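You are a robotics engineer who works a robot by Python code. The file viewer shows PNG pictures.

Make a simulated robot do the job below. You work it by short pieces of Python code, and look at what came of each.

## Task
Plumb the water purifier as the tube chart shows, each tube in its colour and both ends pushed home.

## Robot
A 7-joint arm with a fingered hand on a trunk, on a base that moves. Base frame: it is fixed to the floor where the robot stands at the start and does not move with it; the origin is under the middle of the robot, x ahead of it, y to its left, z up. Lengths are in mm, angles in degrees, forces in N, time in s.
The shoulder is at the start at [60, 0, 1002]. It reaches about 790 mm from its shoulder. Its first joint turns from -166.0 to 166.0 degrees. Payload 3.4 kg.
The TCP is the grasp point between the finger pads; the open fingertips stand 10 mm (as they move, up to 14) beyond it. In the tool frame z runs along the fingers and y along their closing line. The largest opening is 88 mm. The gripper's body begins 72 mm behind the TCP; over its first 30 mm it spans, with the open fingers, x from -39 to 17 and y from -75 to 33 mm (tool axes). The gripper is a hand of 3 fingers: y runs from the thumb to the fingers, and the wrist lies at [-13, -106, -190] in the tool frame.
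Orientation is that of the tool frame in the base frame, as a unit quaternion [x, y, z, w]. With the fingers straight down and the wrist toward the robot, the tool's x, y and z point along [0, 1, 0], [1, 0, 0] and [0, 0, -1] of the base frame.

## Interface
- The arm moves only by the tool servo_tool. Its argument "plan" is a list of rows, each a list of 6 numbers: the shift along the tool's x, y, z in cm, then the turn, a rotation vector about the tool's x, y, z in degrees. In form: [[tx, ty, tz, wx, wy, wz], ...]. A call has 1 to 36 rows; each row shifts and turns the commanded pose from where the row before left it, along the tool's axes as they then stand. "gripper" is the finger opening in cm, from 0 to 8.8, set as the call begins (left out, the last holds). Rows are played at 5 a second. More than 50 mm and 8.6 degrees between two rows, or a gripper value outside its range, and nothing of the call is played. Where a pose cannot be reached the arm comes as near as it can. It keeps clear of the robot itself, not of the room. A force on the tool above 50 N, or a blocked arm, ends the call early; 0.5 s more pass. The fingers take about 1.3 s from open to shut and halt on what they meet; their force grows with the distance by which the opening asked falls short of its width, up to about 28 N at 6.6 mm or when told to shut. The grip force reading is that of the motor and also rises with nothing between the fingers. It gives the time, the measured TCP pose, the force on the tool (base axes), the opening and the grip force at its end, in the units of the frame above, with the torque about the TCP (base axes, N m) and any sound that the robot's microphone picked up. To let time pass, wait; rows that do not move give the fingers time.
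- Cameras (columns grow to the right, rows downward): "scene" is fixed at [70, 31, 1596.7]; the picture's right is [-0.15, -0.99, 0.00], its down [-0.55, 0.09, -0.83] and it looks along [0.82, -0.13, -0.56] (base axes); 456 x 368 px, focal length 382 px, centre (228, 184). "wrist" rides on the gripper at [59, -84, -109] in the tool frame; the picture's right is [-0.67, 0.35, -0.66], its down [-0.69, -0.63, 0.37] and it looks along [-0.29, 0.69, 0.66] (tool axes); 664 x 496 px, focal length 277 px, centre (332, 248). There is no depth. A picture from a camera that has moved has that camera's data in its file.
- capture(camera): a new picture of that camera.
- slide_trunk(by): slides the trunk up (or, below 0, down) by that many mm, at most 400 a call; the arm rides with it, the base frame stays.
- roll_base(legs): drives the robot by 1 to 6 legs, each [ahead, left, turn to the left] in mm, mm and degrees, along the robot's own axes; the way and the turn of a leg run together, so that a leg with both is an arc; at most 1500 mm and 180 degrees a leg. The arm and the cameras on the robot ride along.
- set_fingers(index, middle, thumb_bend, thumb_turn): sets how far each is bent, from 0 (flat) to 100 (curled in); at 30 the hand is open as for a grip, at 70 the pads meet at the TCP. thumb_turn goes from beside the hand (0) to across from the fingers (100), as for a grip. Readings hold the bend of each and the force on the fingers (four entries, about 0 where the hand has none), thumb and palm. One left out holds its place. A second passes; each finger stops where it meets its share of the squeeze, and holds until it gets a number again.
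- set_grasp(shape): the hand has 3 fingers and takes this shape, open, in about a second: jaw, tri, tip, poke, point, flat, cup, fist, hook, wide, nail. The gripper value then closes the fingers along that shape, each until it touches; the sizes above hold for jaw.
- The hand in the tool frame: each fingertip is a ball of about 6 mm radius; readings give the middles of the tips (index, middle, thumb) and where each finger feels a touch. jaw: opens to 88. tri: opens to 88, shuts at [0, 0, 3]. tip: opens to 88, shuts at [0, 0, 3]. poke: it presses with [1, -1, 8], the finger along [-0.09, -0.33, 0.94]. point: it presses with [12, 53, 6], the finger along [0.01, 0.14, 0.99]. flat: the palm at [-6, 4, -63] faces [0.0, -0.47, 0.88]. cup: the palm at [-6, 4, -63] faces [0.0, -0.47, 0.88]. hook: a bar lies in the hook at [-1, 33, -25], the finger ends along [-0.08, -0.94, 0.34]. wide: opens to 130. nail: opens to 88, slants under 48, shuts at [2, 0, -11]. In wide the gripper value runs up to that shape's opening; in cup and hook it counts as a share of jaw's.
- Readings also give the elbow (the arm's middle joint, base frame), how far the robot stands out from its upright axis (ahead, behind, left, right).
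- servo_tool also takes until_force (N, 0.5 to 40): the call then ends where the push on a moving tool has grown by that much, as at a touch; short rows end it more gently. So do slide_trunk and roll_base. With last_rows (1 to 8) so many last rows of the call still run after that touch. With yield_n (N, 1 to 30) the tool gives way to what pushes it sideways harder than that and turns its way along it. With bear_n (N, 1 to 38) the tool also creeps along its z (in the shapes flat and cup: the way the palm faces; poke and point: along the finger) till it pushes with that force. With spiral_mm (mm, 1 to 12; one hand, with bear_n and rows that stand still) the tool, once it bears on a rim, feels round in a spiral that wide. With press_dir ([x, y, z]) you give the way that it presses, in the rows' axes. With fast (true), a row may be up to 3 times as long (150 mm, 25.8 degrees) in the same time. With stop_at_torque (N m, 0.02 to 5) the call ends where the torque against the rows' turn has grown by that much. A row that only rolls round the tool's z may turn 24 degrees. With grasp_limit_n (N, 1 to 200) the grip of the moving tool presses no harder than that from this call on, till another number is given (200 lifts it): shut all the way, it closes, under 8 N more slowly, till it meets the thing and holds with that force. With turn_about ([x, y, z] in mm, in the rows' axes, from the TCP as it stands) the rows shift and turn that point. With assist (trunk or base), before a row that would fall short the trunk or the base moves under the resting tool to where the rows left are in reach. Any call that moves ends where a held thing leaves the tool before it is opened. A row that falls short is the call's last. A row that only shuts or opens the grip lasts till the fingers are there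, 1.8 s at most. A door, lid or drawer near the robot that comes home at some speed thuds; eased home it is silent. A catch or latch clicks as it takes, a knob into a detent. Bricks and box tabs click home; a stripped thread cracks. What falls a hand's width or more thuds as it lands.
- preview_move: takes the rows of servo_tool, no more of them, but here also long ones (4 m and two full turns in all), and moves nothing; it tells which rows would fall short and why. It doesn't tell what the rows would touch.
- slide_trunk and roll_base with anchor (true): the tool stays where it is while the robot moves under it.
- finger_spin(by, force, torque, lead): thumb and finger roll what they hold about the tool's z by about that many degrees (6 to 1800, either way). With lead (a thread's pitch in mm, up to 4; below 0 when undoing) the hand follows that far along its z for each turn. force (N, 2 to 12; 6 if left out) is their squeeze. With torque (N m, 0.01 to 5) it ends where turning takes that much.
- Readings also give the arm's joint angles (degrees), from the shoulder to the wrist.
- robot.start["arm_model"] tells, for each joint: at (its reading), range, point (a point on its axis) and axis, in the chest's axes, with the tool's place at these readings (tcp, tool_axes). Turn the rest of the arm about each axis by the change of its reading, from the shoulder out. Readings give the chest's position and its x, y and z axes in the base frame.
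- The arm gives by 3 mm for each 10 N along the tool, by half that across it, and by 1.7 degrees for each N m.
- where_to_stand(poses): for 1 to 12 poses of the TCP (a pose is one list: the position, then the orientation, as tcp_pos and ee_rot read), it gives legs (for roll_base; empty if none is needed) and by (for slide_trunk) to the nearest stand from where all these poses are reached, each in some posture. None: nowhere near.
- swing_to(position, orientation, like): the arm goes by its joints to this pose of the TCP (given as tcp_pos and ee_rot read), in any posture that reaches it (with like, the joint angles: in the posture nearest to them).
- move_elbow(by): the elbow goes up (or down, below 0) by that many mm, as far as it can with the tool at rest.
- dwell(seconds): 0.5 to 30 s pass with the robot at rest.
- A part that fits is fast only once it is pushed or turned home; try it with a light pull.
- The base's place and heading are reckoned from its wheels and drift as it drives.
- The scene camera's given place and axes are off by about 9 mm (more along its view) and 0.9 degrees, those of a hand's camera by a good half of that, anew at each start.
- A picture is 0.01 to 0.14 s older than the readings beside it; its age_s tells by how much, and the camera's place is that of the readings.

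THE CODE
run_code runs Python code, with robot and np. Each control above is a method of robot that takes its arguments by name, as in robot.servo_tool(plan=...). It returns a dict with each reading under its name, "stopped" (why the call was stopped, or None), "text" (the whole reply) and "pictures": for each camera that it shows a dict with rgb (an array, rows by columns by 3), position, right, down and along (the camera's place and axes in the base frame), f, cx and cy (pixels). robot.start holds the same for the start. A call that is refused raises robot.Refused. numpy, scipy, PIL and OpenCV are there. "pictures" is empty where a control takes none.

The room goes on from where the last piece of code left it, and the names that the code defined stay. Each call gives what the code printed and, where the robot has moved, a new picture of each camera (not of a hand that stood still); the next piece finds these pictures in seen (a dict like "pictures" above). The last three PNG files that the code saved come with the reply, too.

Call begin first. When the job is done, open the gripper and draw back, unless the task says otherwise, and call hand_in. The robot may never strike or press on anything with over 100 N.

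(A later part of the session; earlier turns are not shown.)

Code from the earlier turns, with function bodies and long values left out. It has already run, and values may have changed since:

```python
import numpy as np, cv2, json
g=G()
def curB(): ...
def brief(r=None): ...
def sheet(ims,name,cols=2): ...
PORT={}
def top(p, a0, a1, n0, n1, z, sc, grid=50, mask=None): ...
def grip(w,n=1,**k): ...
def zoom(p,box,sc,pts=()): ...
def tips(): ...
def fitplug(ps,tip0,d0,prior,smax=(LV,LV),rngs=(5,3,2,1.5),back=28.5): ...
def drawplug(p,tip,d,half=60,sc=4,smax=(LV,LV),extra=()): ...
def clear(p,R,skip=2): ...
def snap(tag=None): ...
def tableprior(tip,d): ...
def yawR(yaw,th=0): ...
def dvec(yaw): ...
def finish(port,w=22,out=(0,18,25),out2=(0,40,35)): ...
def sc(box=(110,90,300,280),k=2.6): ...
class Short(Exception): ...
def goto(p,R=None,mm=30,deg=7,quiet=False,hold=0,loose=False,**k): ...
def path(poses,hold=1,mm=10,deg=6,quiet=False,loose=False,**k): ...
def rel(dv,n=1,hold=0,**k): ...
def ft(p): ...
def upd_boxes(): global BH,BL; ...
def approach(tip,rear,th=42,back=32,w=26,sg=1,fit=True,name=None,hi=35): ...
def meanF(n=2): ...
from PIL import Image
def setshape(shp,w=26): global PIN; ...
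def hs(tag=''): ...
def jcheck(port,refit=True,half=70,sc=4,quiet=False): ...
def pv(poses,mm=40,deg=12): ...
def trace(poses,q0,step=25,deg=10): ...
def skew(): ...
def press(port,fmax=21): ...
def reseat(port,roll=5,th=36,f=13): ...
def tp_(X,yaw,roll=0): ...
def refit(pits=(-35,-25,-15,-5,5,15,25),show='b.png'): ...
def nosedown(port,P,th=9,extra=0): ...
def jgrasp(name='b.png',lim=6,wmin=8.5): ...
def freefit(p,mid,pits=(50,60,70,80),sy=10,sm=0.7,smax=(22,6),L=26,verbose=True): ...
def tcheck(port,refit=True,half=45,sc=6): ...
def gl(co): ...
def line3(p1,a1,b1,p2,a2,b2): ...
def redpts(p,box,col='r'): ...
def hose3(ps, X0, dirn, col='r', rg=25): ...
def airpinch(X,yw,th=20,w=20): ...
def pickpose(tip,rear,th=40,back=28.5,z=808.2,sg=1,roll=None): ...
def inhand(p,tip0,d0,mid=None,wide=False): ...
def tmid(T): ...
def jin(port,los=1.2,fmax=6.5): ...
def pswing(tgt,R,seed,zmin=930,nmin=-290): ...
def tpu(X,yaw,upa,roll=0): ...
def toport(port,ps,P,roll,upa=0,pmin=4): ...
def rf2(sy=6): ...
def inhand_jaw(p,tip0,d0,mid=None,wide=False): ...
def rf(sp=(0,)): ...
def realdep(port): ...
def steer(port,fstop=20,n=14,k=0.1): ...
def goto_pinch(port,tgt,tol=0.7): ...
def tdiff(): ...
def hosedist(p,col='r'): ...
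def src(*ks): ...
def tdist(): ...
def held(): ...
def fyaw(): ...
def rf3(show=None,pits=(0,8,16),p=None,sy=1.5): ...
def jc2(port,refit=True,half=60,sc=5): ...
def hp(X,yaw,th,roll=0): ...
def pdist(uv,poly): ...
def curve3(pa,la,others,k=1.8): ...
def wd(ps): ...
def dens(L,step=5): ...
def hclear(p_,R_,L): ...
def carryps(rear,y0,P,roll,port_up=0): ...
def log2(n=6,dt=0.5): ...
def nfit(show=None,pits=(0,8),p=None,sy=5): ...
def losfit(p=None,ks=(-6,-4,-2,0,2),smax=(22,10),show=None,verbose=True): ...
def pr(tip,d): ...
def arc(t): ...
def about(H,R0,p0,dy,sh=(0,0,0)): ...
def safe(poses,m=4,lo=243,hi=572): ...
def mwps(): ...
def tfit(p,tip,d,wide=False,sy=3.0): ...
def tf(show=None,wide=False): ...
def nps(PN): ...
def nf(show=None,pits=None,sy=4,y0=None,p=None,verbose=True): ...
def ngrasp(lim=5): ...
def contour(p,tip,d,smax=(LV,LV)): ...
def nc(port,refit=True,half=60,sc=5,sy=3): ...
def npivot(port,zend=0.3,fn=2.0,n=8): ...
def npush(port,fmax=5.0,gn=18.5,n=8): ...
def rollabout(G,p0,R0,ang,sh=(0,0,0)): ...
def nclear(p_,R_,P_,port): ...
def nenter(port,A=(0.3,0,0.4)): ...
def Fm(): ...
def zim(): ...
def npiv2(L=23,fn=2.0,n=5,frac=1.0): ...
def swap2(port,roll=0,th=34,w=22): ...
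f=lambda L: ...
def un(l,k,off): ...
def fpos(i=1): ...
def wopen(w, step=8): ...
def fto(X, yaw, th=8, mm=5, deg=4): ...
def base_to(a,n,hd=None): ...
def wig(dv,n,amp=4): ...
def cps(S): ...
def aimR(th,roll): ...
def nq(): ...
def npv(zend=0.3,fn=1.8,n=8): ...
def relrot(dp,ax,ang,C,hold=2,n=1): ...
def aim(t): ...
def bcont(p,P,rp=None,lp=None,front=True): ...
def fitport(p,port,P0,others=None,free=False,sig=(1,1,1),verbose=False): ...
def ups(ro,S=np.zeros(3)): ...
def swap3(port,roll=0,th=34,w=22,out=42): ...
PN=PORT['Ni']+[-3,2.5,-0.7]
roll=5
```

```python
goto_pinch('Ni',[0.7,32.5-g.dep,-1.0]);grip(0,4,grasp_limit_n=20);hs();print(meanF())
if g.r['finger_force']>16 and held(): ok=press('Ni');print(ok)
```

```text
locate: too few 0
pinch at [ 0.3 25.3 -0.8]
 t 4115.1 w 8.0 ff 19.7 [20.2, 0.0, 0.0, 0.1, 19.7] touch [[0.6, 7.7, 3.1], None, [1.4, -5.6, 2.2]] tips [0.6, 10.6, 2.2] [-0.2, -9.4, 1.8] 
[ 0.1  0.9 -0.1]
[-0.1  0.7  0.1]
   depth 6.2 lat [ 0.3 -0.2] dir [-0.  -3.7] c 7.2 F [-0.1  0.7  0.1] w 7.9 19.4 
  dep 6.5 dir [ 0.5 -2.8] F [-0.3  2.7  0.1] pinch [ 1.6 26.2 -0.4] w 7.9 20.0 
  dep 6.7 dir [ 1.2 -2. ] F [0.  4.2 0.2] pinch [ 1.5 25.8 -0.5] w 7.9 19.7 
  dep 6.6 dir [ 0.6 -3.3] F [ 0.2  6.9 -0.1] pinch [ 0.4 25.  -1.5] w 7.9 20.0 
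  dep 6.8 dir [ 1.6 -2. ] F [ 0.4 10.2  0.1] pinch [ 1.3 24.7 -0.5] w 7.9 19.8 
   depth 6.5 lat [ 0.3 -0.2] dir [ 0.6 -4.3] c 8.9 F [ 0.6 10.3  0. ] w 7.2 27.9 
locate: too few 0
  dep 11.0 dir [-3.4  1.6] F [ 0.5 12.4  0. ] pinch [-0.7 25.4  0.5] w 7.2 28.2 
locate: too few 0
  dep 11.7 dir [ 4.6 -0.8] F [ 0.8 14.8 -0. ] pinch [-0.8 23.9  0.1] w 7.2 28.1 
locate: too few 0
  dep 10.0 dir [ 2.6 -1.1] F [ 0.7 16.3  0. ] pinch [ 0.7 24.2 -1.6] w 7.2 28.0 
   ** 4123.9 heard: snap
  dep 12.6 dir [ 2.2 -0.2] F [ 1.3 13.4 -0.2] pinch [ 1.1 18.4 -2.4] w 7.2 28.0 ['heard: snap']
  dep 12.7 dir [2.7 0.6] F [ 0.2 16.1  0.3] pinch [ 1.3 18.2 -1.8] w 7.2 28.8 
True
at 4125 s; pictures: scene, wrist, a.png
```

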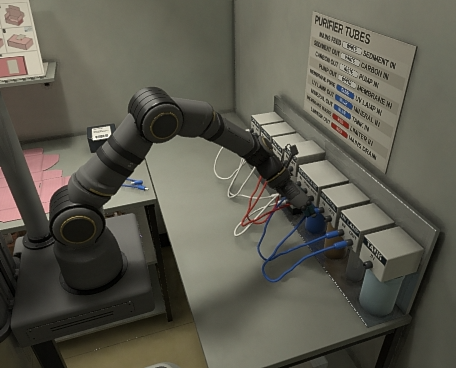

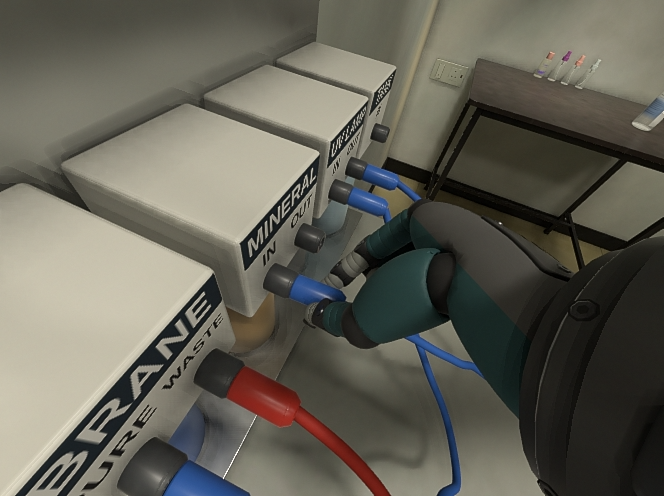

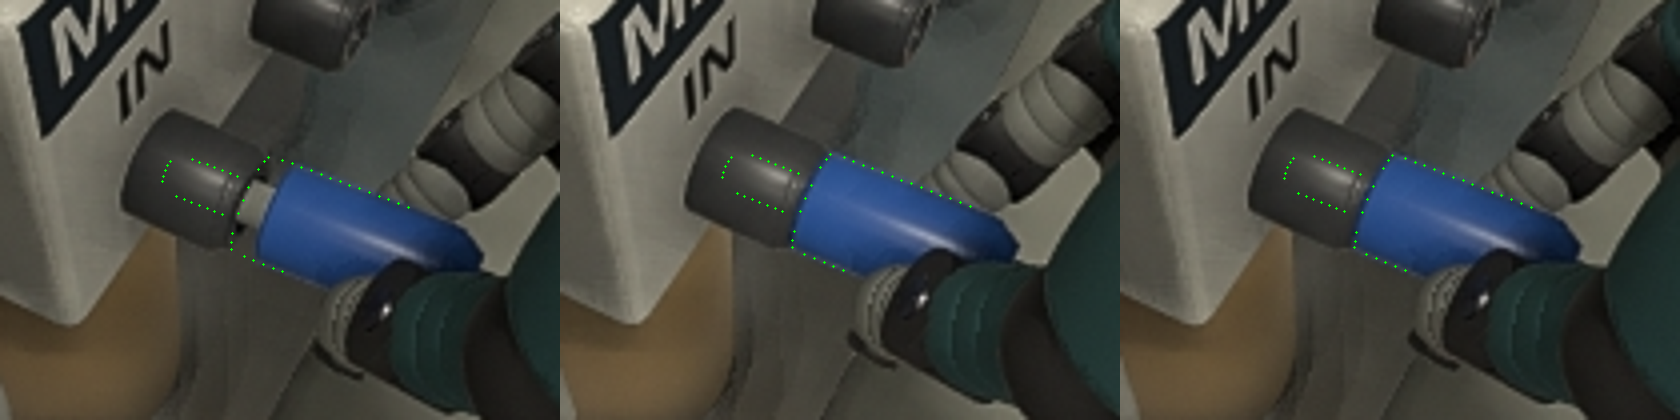

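```python
finish('Ni',w=20);upd_boxes()
path(safe([([-440,-215,1050],yawR(20,25))]),mm=25,hold=0,quiet=True)
g.r=robot.roll_base(legs=[base_to(-265,245)]);print(g.r['stopped']);brief()
ps=[([-60,-130,1010],yawR(90,5)),([80,-20,960],yawR(140,0)),([90,70,960],yawR(175,0))]
Q,e2,m,dq=trace([curB()]+ps,g.r['joint angles']);print(Q[-1].round(),round(e2,1),m.round(),round(dq),wd(ps));pv(ps)
```

```text
locate: too few 0
seat [  0.6 -11.7  -0.4] [  0.5 -57.3   1.6] 11.5
DONE ['Mp', 'Ui', 'Po', 'Mi', 'Pi', 'Co', 'So', 'Ci', 'Dr', 'Lo', 'Fe', 'Si', 'Mw', 'Li', 'Uo', 'Ni']
None
t 4133.3 B [-250.9 -238.4 1051. ] F [-0.4 -0.2  0.6] w 18.5 ff 0.0 q [  3.   0.  19. 125. 123. -43. -46.] 
[  17.   36.   89.  137.   99.  -21. -132.] 0.0 [71. 74. 58. 10. 41. 72. 40.] 37 [286, 297, 278]
every row is in reach
fingertips at the last pose, as now bent (base frame): [[1312.0, 205.0, 955.0], [1293.0, 196.0, 998.0], [1279.0, 203.0, 956.0]]
at 4133 s; pictures: scene, wrist, b.png
```

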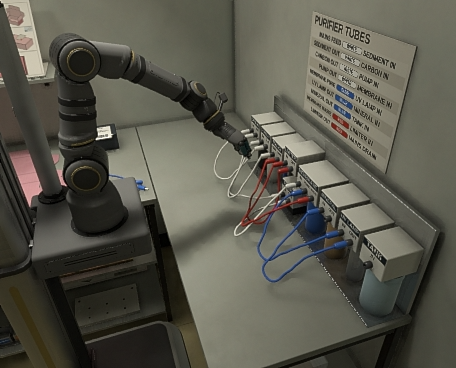

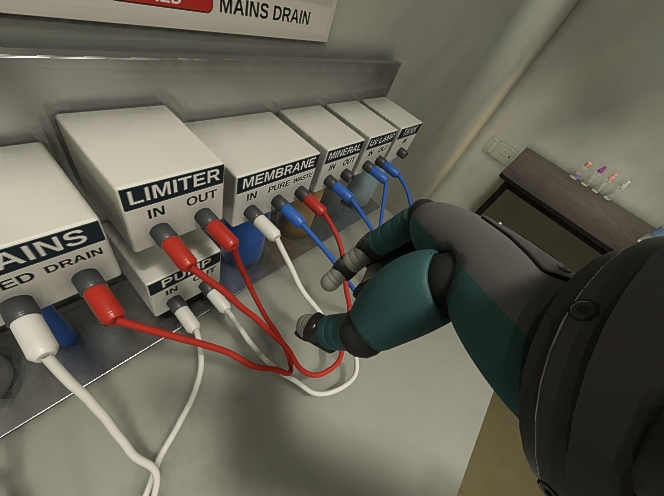

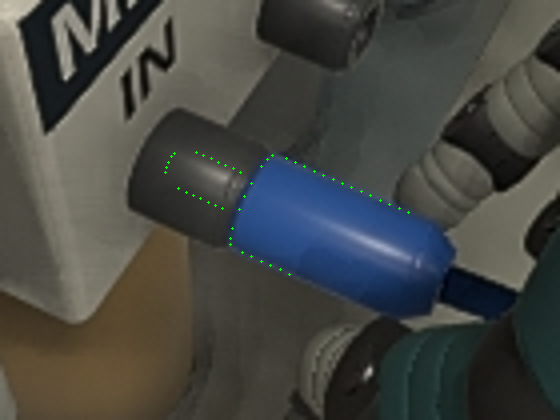

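```python
ps=[([-80,-160,1030],yawR(10,15)),([70,-40,980],yawR(-20,8)),([110,50,930],yawR(-35,5))]
Q,e2,m,dq=trace([curB()]+ps,g.r['joint angles']);print(Q[-1].round(),round(e2,1),m.round(),round(dq),wd(ps));pv(ps)
if e2<1 and m.min()>4:
    path(safe(ps),mm=25,deg=7,hold=2);pa=snap();Image.fromarray(top(pa,-40,280,-40,280,806,3,20)).save('a.png')
```

```text
[ -37.   69.   63.   70.  141. -105.   44.] 0.0 [127.  49.  78.  22.  22.   6. 126.] 18 [397, 504, 508]
every row is in reach
fingertips at the last pose, as now bent (base frame): [[1305.0, 194.0, 925.0], [1328.0, 196.0, 967.0], [1335.0, 180.0, 926.0]]
t 4138.0 B [110.8  50.2 929.5] F [ 0.8 -0.5 -0.8] w 18.5 ff 0.0 q [ -44.   60.   46.   70.  156. -100.   36.]
at 4138 s; pictures: scene, wrist, a.png
```

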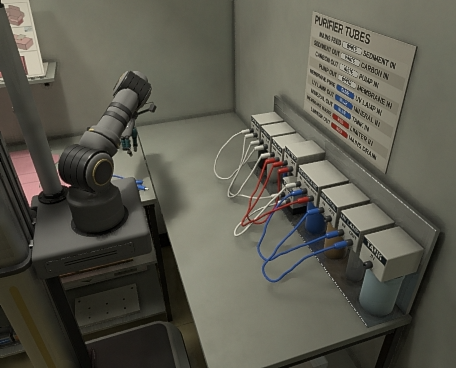

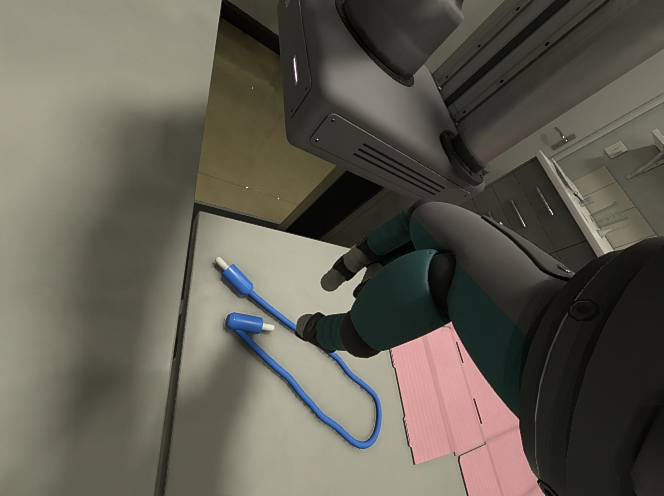

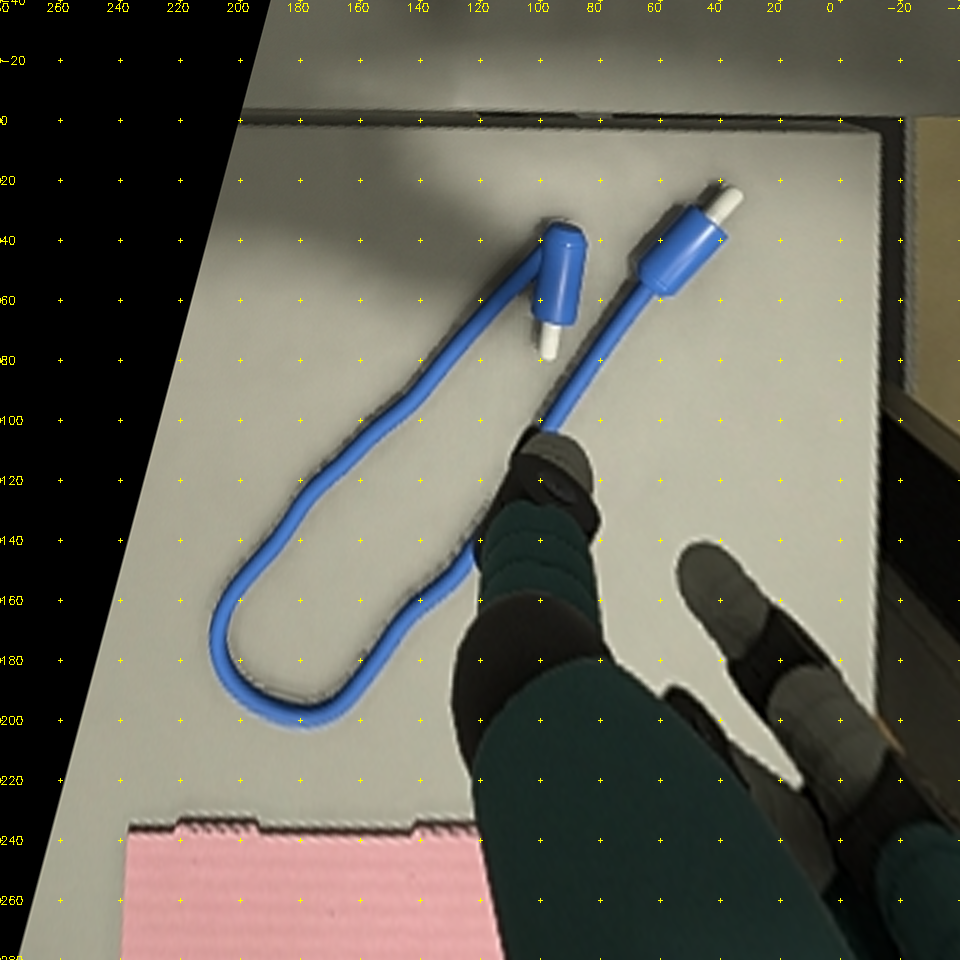

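```python
setshape('nail',26)
tp,d,c=fitplug([pa],np.array([34,23,807.7]),dvec(-39),tableprior,smax=(22,8),rngs=(7,4,2,1.5));print(tp,d,c)
pp,Rp=pickpose(tp,tp-d,4,27)
ps=[(pp+[0,0,40],Rp),(pp,Rp),hp((0,-20,840),-52,8),hp((-80,-62,850),-80,10),hp((-200,-64,870),-90,12),hp((-400,-60,885),-90,14)]
Q,e2,m,dq=trace([curB()]+ps,g.r['joint angles']);print(Q[-1].round(),round(e2,1),m.round(),round(dq),wd(ps))
try: im=approach(tp,tp-d*44,th=4,back=27,hi=30,w=26,name='c.png')
except Short as e: print(e)
```

```text
[ 34.8  23.4 807.7] [-0.7 -0.7 -0. ] 5.365337251806604
[ 57.  46.  49. 117. 132. -82.  29.] 0.0 [107.  38.  83.  28.  23.  10. 109.] 6 [463, 472, 455, 429, 376, 359]
clear (23.5, 5, 'table') (53.5, 5, 'table')
t 4144.2 B [ 53.7  44.4 806.4] F [-0.2  0.3  0.5] w 25.5 ff 0.1 q [-31.  72.  49.  85. 144. -81.  44.] 
fit [ 34.   22.5 807.6] [-41.7 -39.3  -0.2] 8.8
at 4144 s; pictures: scene, wrist, c.png
```

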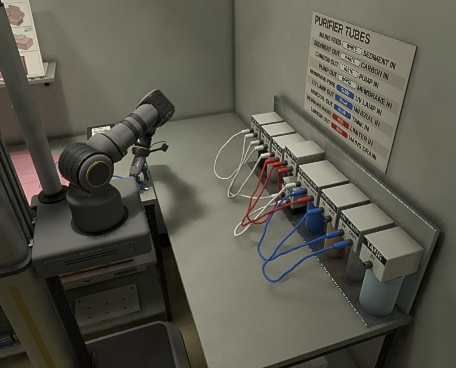

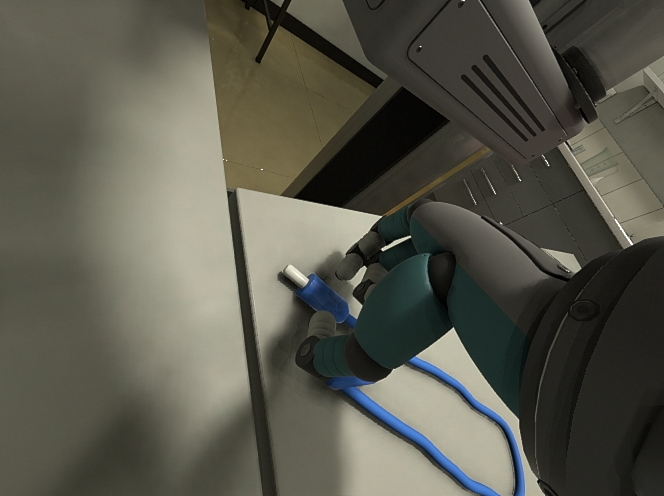

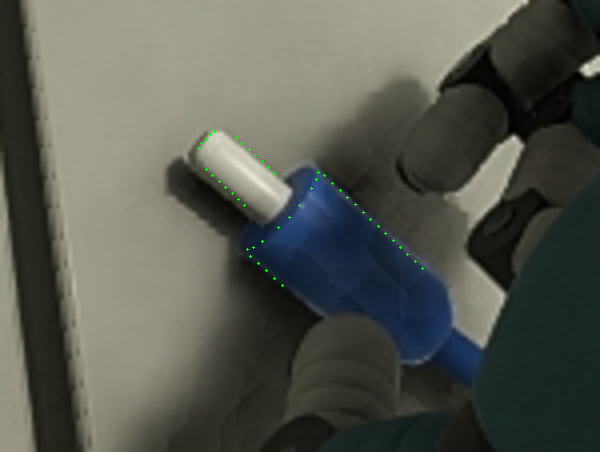

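```python
pb=snap();tp2,d2,c=fitplug([pa,pb],g.pl[0],dvec(-42),lambda t_,d_:np.array([d_[2]*57.3/0.5]),smax=(22,8),rngs=(5,3,2,1.5));print(tp2,d2,c,np.degrees(np.arctan2(d2[0],-d2[1])))
sheet([drawplug(pa,tp2,d2,half=50,sc=5,smax=(22,8)),drawplug(pb,tp2,d2,half=62,sc=4,smax=(22,8))],'a.png',2);print(tips())
```

```text
[ 32.6  24.9 803.5] [-0.7 -0.7  0. ] 17.20467403911439 -44.87494883378971
[[ 40.   57.7 817.8]
 [ 63.4  50.4 844.7]
 [ 67.2  31.4 818. ]]
at 4144 s; pictures: a.png
```

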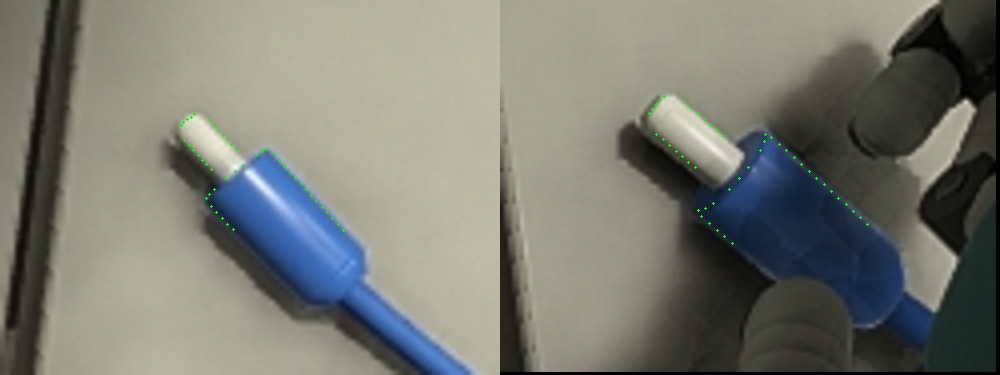

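```python
rel([0,0,-14],14,0,until_force=1.8);print(tips()[:,2]);hs();pc=snap()
Image.fromarray(zoom(pc,(240,220,400,370),5)).save('a.png')
```

```text
[806.1 833.9 806.3]
 t 4147.6 w 25.4 ff 0.0 [0.0, 0.1, 0.0, 0.0, 0.1] touch None tips [0.8, 19.1, -11.4] [0.8, -18.8, -11.5] stopped in row 14: the force on the tool changed by as much as was asked; the commanded pose now lies on the row's line, as far along as the tool got
at 4148 s; pictures: scene, wrist, a.png
```

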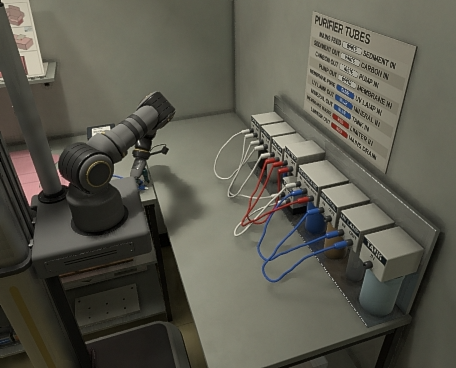

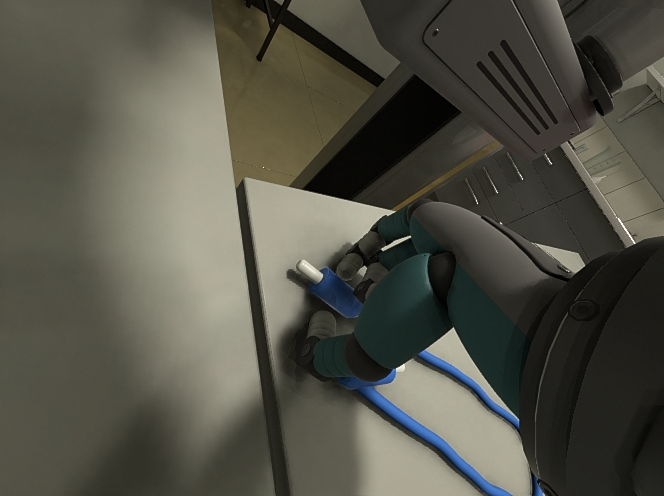

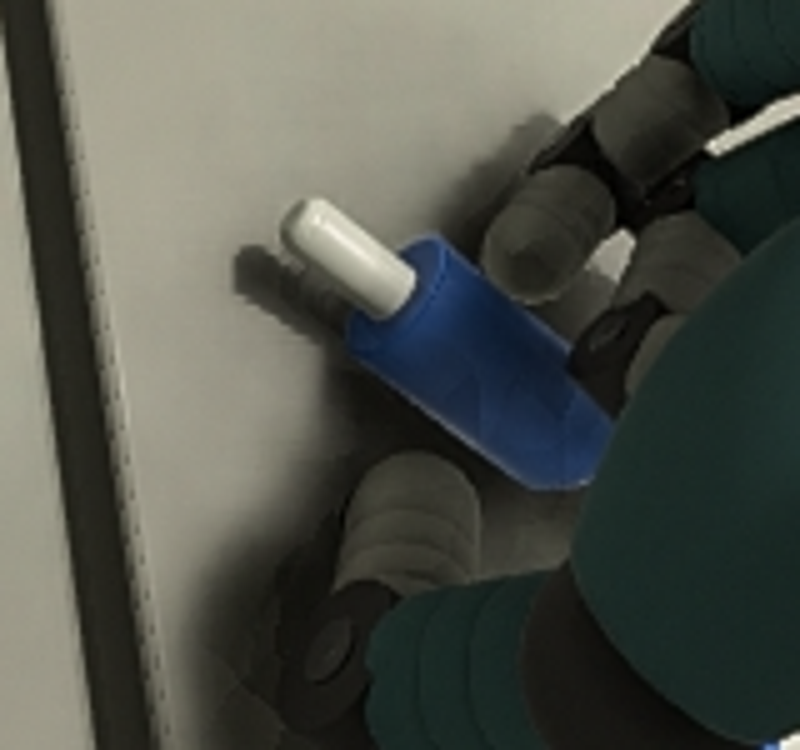

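```python
tp,d,c=fitplug([pc],g.pl[0],dvec(-42),tableprior,smax=(22,8),rngs=(5,3,2,1.5));print(tp,d,c,np.degrees(np.arctan2(d[0],-d[1])))
g.pl=((tp+g.pl[0])/2,dvec(-43),4,27,1);ok=ngrasp(5.5);print(ok,held(),tdist())
```

```text
[ 35.3  22.5 807.6] [-0.7 -0.7 -0. ] 12.239652858996868 -41.47142508067976
[ 1.1  0.  -2.2] [806.3 805.7]
down t 4151.8 w 25.4 ff 0.1 [0.0, 2.7, 0.0, 0.0, 0.1] touch [None, [-9.1, 3.5, -20.1], None] tips [0.8, 19.1, -11.4] [1.0, -20.1, -10.7] stopped in row 10: the force on the tool changed by as much as was asked; the commanded pose now lies on the row's line, as far along as the tool got
shut t 4153.7 w 11.6 ff 5.1 [3.6, 0.0, 0.0, 0.0, 4.0] touch [[2.1, 7.1, -11.5], None, [2.7, -8.4, -11.9]] tips [2.9, 11.0, -12.1] [1.6, -12.9, -12.2] 
[ 1.3 -0.  -2.5]
touch [  2.1   7.1 -12.1   3.   -8.1 -11.6]
nf [ 26.8  -3.6 -12.1] pitch -2.8 yaw -7.4 L 24.4 c 14.7 td 22.9 [4.0, 0.0, 0.1, 0.1, 4.2] t 4156.9
True True 22.9
at 4157 s; pictures: scene, wrist, b.png
```

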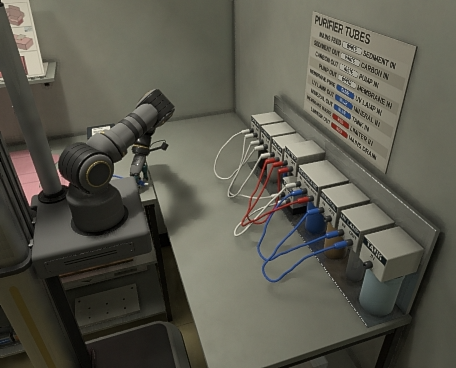

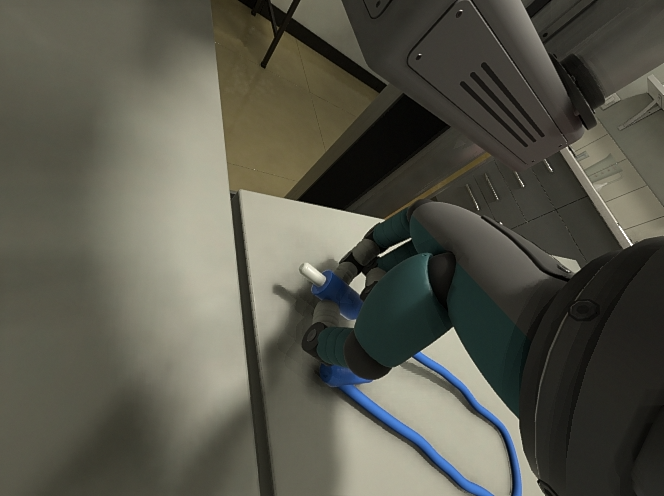

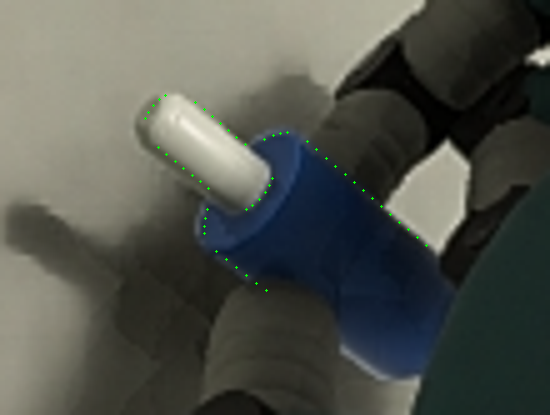

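```python
ps=[hp((10,-12,840),-48,8),hp((-45,-65,850),-62,10),hp((-120,-85,858),-82,11)]
path(safe(ps),mm=12,deg=5,hold=1);print(held(),tdist());im0=sc((110,130,290,290),3.2)
if held():
    path(safe([hp((-230,-78,875),-94,13)]),mm=12,deg=5,hold=1);print(held(),tdist())
sheet([im0,sc((110,130,290,290),3.2),nf()],'a.png',3)
```

```text
t 4161.6 B [-119.4  -85.5  848.8] F [ 0.4 -0.3  0.1] w 10.5 ff 5.7 q [  9.  60.  49.  98. 148. -81.  51.] 
True 22.9
t 4164.4 B [-230.5  -79.   864.1] F [ 0.2  0.2 -0.5] w 10.5 ff 5.3 q [ 28.  50.  46. 111. 150. -77.  47.] 
True 22.9
nf [ 27.2  -5.9 -15.2] pitch -8.0 yaw -11.1 L 25.5 c 11.0 td 22.9 [4.0, 0.0, 0.1, 0.0, 4.2] t 4164.4
at 4165 s; pictures: scene, wrist, a.png
```

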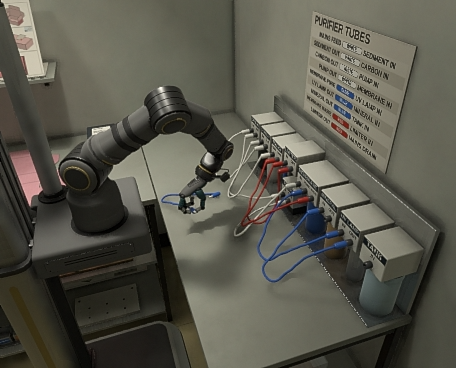

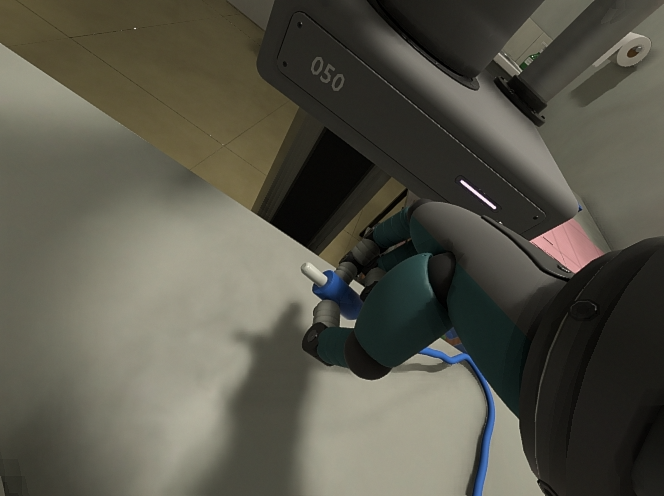

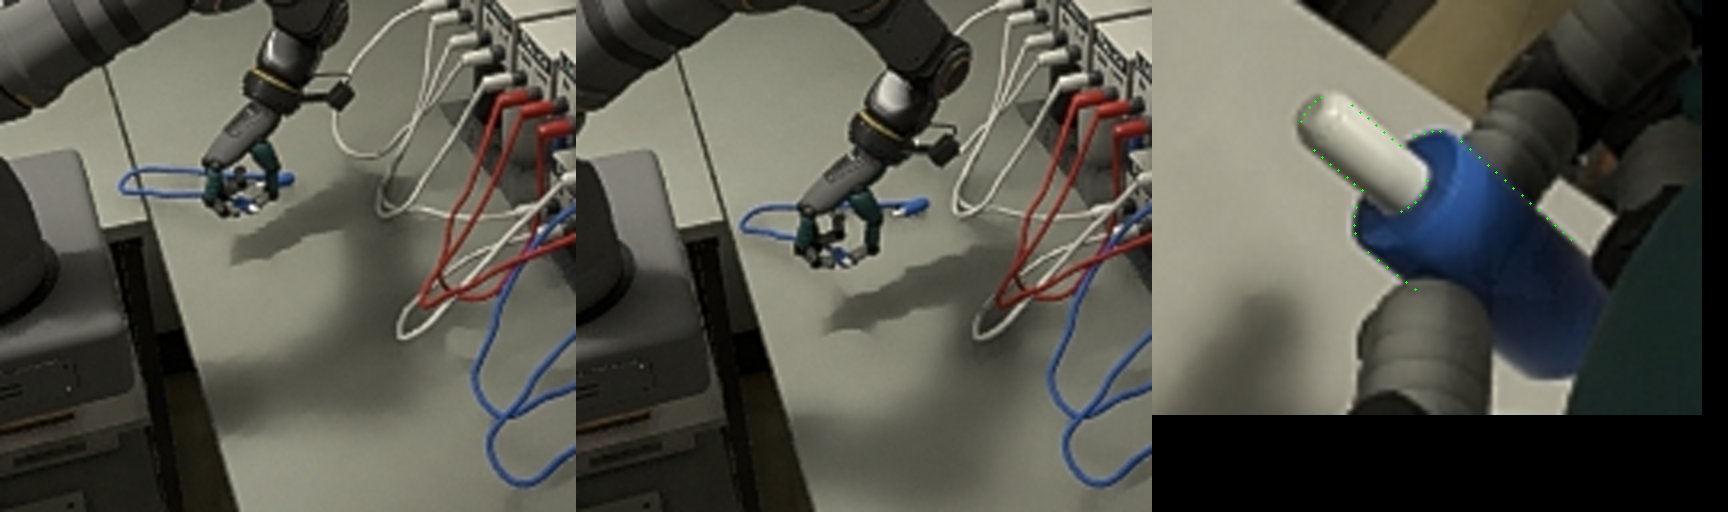

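```python
path(safe([hp((-400,-76,882),-85,14)]),mm=12,deg=5,hold=1,quiet=True);print(held(),tdist());im0=sc((130,170,330,330),3.2)
if held():
    g.r=robot.roll_base(legs=[base_to(-420,240)]);print(g.r['stopped'],held(),tdist())
    g.r=robot.roll_base(legs=[base_to(-640,215)],anchor=True);print(g.r['stopped'],held(),tdist());brief()
sheet([im0,sc((150,190,370,360),3.2),nf()],'a.png',3)
```

```text
True 22.9
None True 22.8
None True 21.8
t 4175.8 B [-549.8  -71.7  868.3] F [-0.7 -0.4 -0.3] w 10.4 ff 5.8 q [ 19.  49.  49. 114. 150. -76.  51.] 
nf [ 27.3  -5.3 -17. ] pitch -11.5 yaw -9.7 L 25.8 c 9.0 td 21.8 [4.1, 0.1, 0.0, 0.1, 4.1] t 4175.8
at 4176 s; pictures: scene, wrist
```

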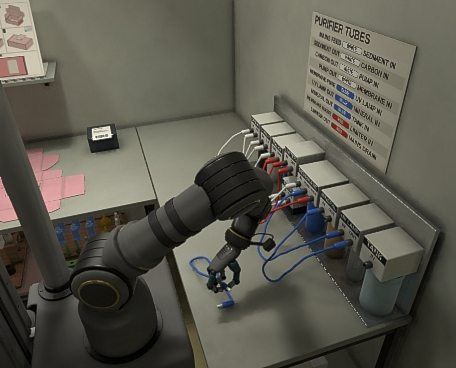

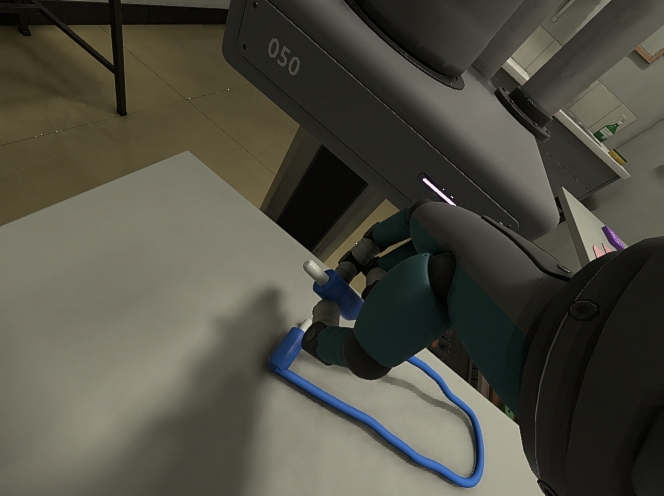

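```python
ps=[hp((-625,-88,870),-70,13),hp((-665,-135,860),-42,11),hp((-672,-178,840),-22,8)]
path(safe(ps),mm=11,deg=4,hold=1);print(held(),tdist())
sheet([sc((190,210,400,360),3.6)],'a.png',1)
```

```text
t 4180.8 B [-672.6 -178.9  829.8] F [-0.5 -0.4 -1. ] w 10.4 ff 5.9 q [ 26.  50.  41. 116. 107. -73.  -1.] 
True 21.8
at 4181 s; pictures: scene, wrist, a.png
```

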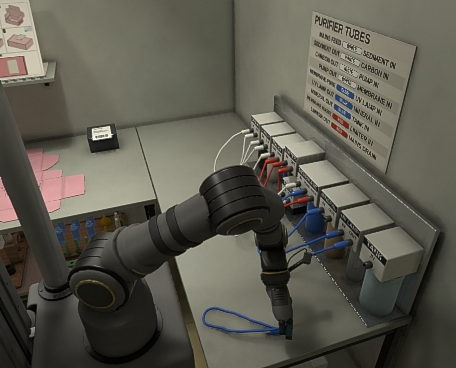

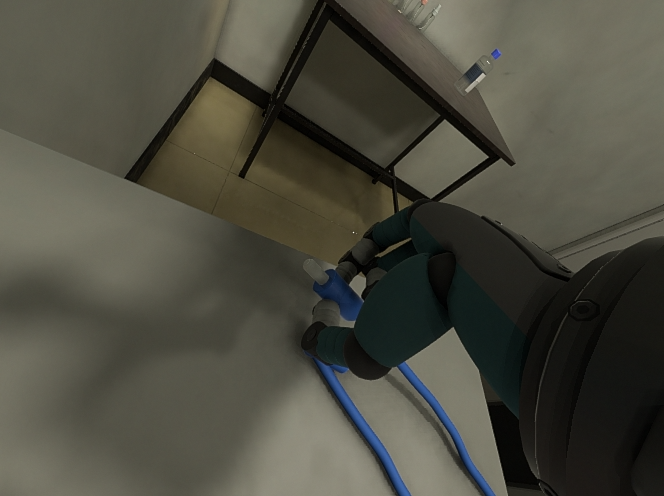

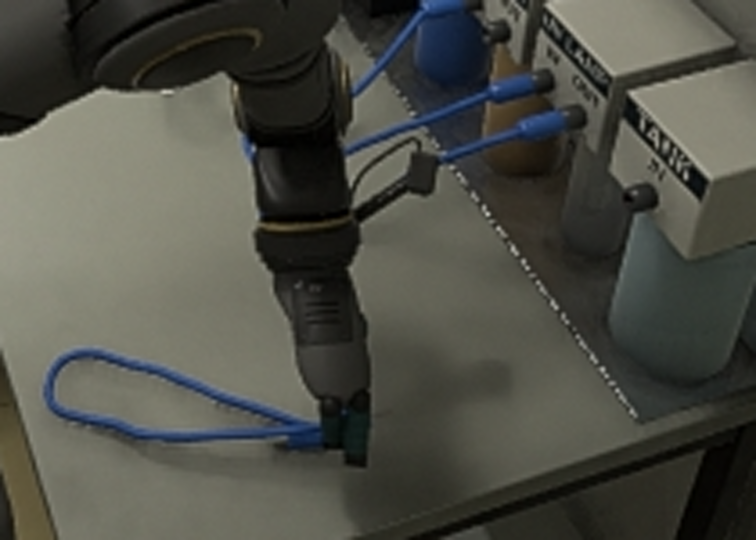

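```python
ims=[]
for dv in ([-8,-6,-8],[-2,-6,-8]):
    rel(dv,5,1,until_force=1.5);hs();ims.append(top(snap(),-720,-580,-240,-100,807.7,4,20))
ims.append(sc((230,270,330,360),6));sheet(ims,'a.png',3)
```

```text
t 4182.5 w 10.4 ff 5.5 [3.9, 0.0, 0.0, 0.1, 4.0] touch [[1.9, 6.8, -11.9], None, [3.2, -8.5, -11.8]] tips [3.1, 9.3, -10.5] [1.3, -12.5, -11.8] 
 t 4183.9 w 10.4 ff 5.5 [3.9, 0.1, 0.0, 0.0, 4.1] touch [[1.8, 6.3, -12.0], None, [3.2, -7.5, -12.2]] tips [3.1, 9.3, -10.5] [1.3, -12.5, -11.8]
at 4184 s; pictures: scene, wrist, a.png
```

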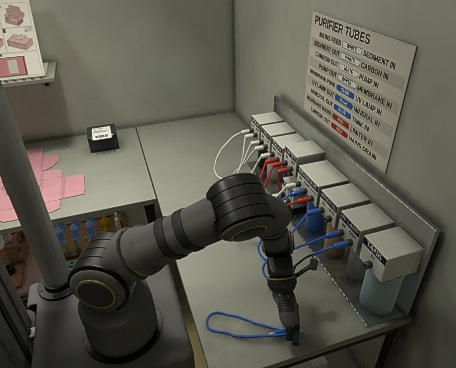

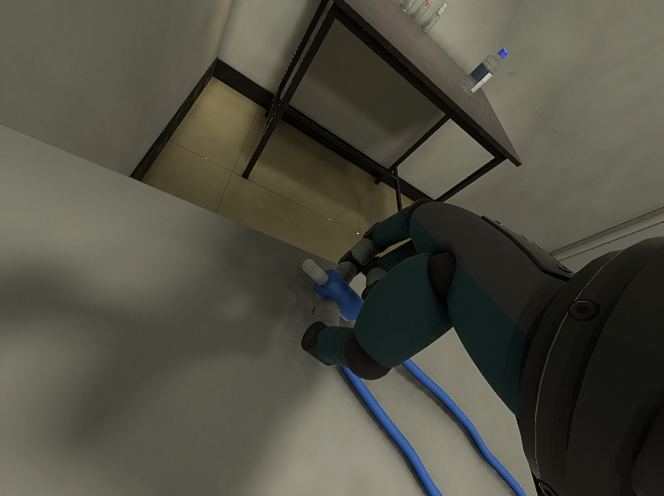

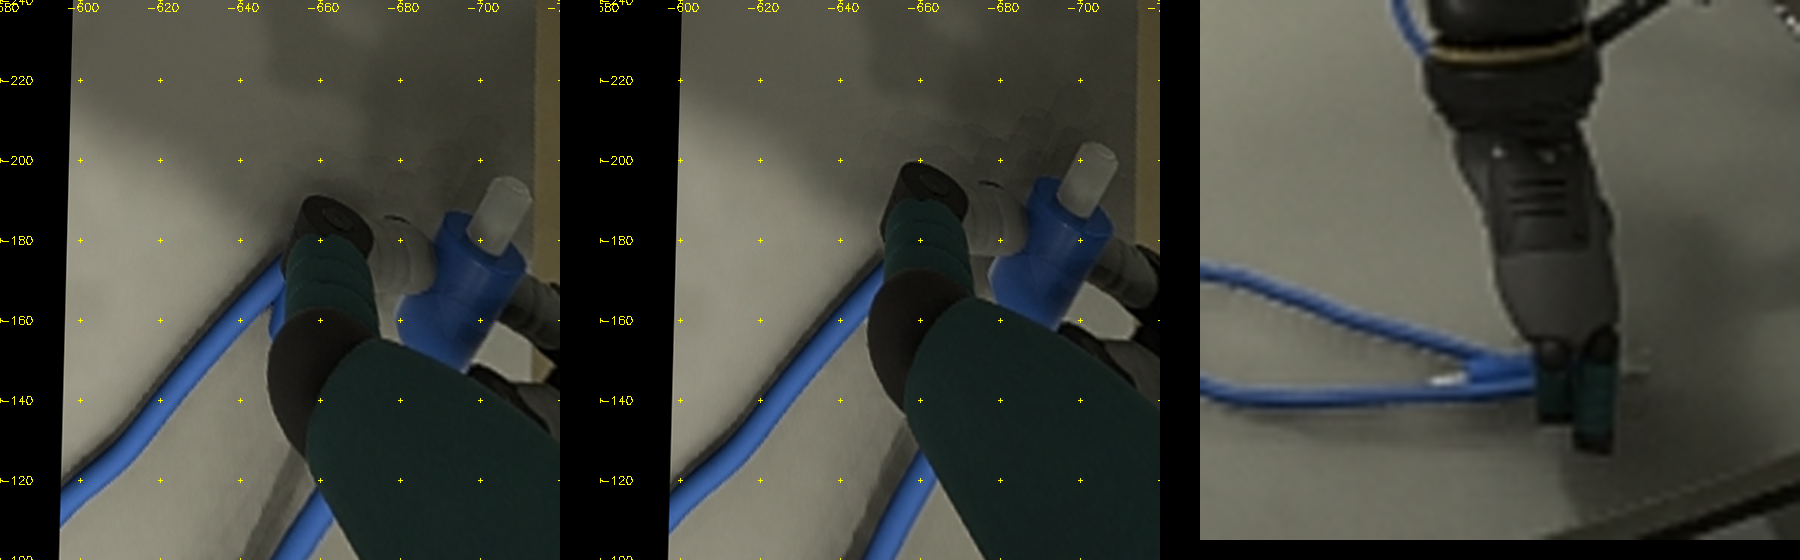

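```python
ps=[hp((-677,-204,824),-40,6)];print(clear(*ps[0]))
path(safe(ps),mm=6,deg=4,hold=1,quiet=True);ims=[top(snap(),-720,-580,-250,-110,807.7,4,20)]
rel([0,0,-19],14,0,until_force=1.5);hs();print(tips()[[0,2],2]);ims.append(top(snap(),-720,-580,-250,-110,807.7,4,20))
ims.append(sc((230,270,330,360),6));sheet(ims,'a.png',3)
```

```text
(32.0, 13, 39)
t 4189.2 B [-677.1 -204.4  796.5] F [-0.4  0.7  2. ] w 6.7 ff 5.6 q [ 22.  63.  38.  97. 116. -78.   0.] STOP:stopped in row 14: the force on the tool changed by as much as was asked; the commanded pose now lies on the row's line, as far along as the tool got
 t 4189.2 w 6.7 ff 5.6 [3.3, 2.0, 0.0, 0.0, 4.0] touch [[2.8, 5.0, -13.4], [-9.2, 4.6, -25.7], [3.2, -7.1, -13.0]] tips [3.2, 8.1, -10.3] [2.9, -10.6, -10.1] stopped in row 14: the force on the tool changed by as much as was asked; the commanded pose now lies on the row's line, as far along as the tool got
[807.1 806.8]
at 4189 s; pictures: scene, wrist, a.png
```

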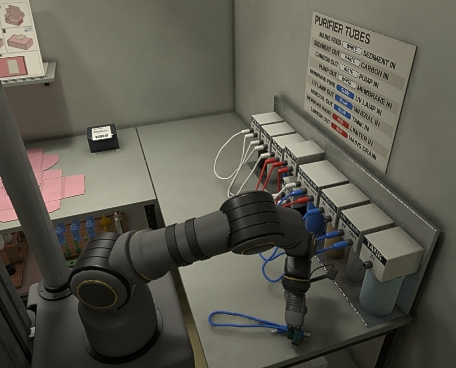

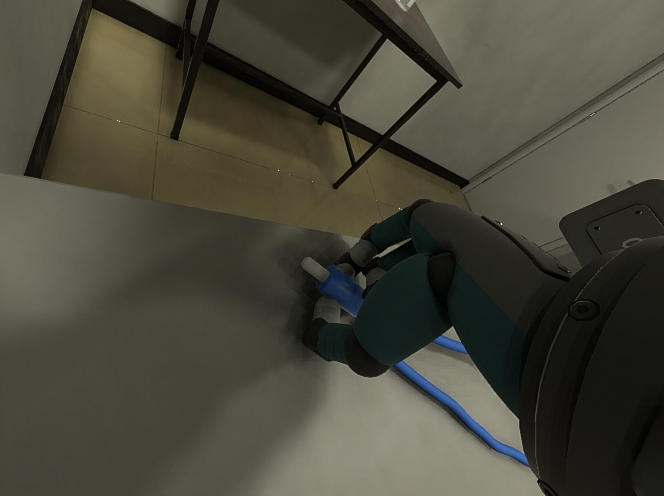

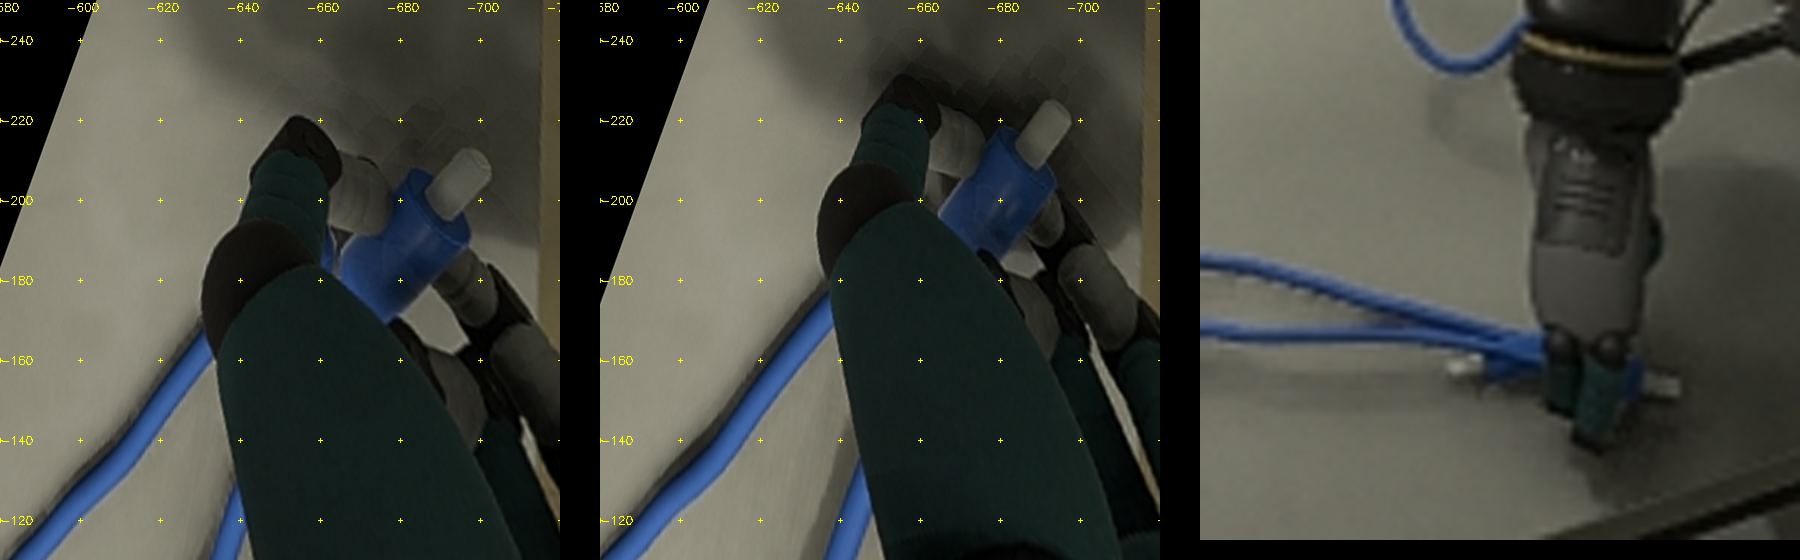

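```python
rel([0,0,1],1,0);grip(14,2,grasp_limit_n=200);grip(26,2);rel([0,0,30],3,0)
path(safe([([-660,-160,870],yawR(-20,6))]),mm=15,hold=2,quiet=True);pa=snap()
sheet([top(pa,-730,-500,-250,-20,807.7,3.5,20),sc((190,260,330,368),6)],'a.png',2)
```

```text
at 4195 s; pictures: scene, wrist, a.png
```

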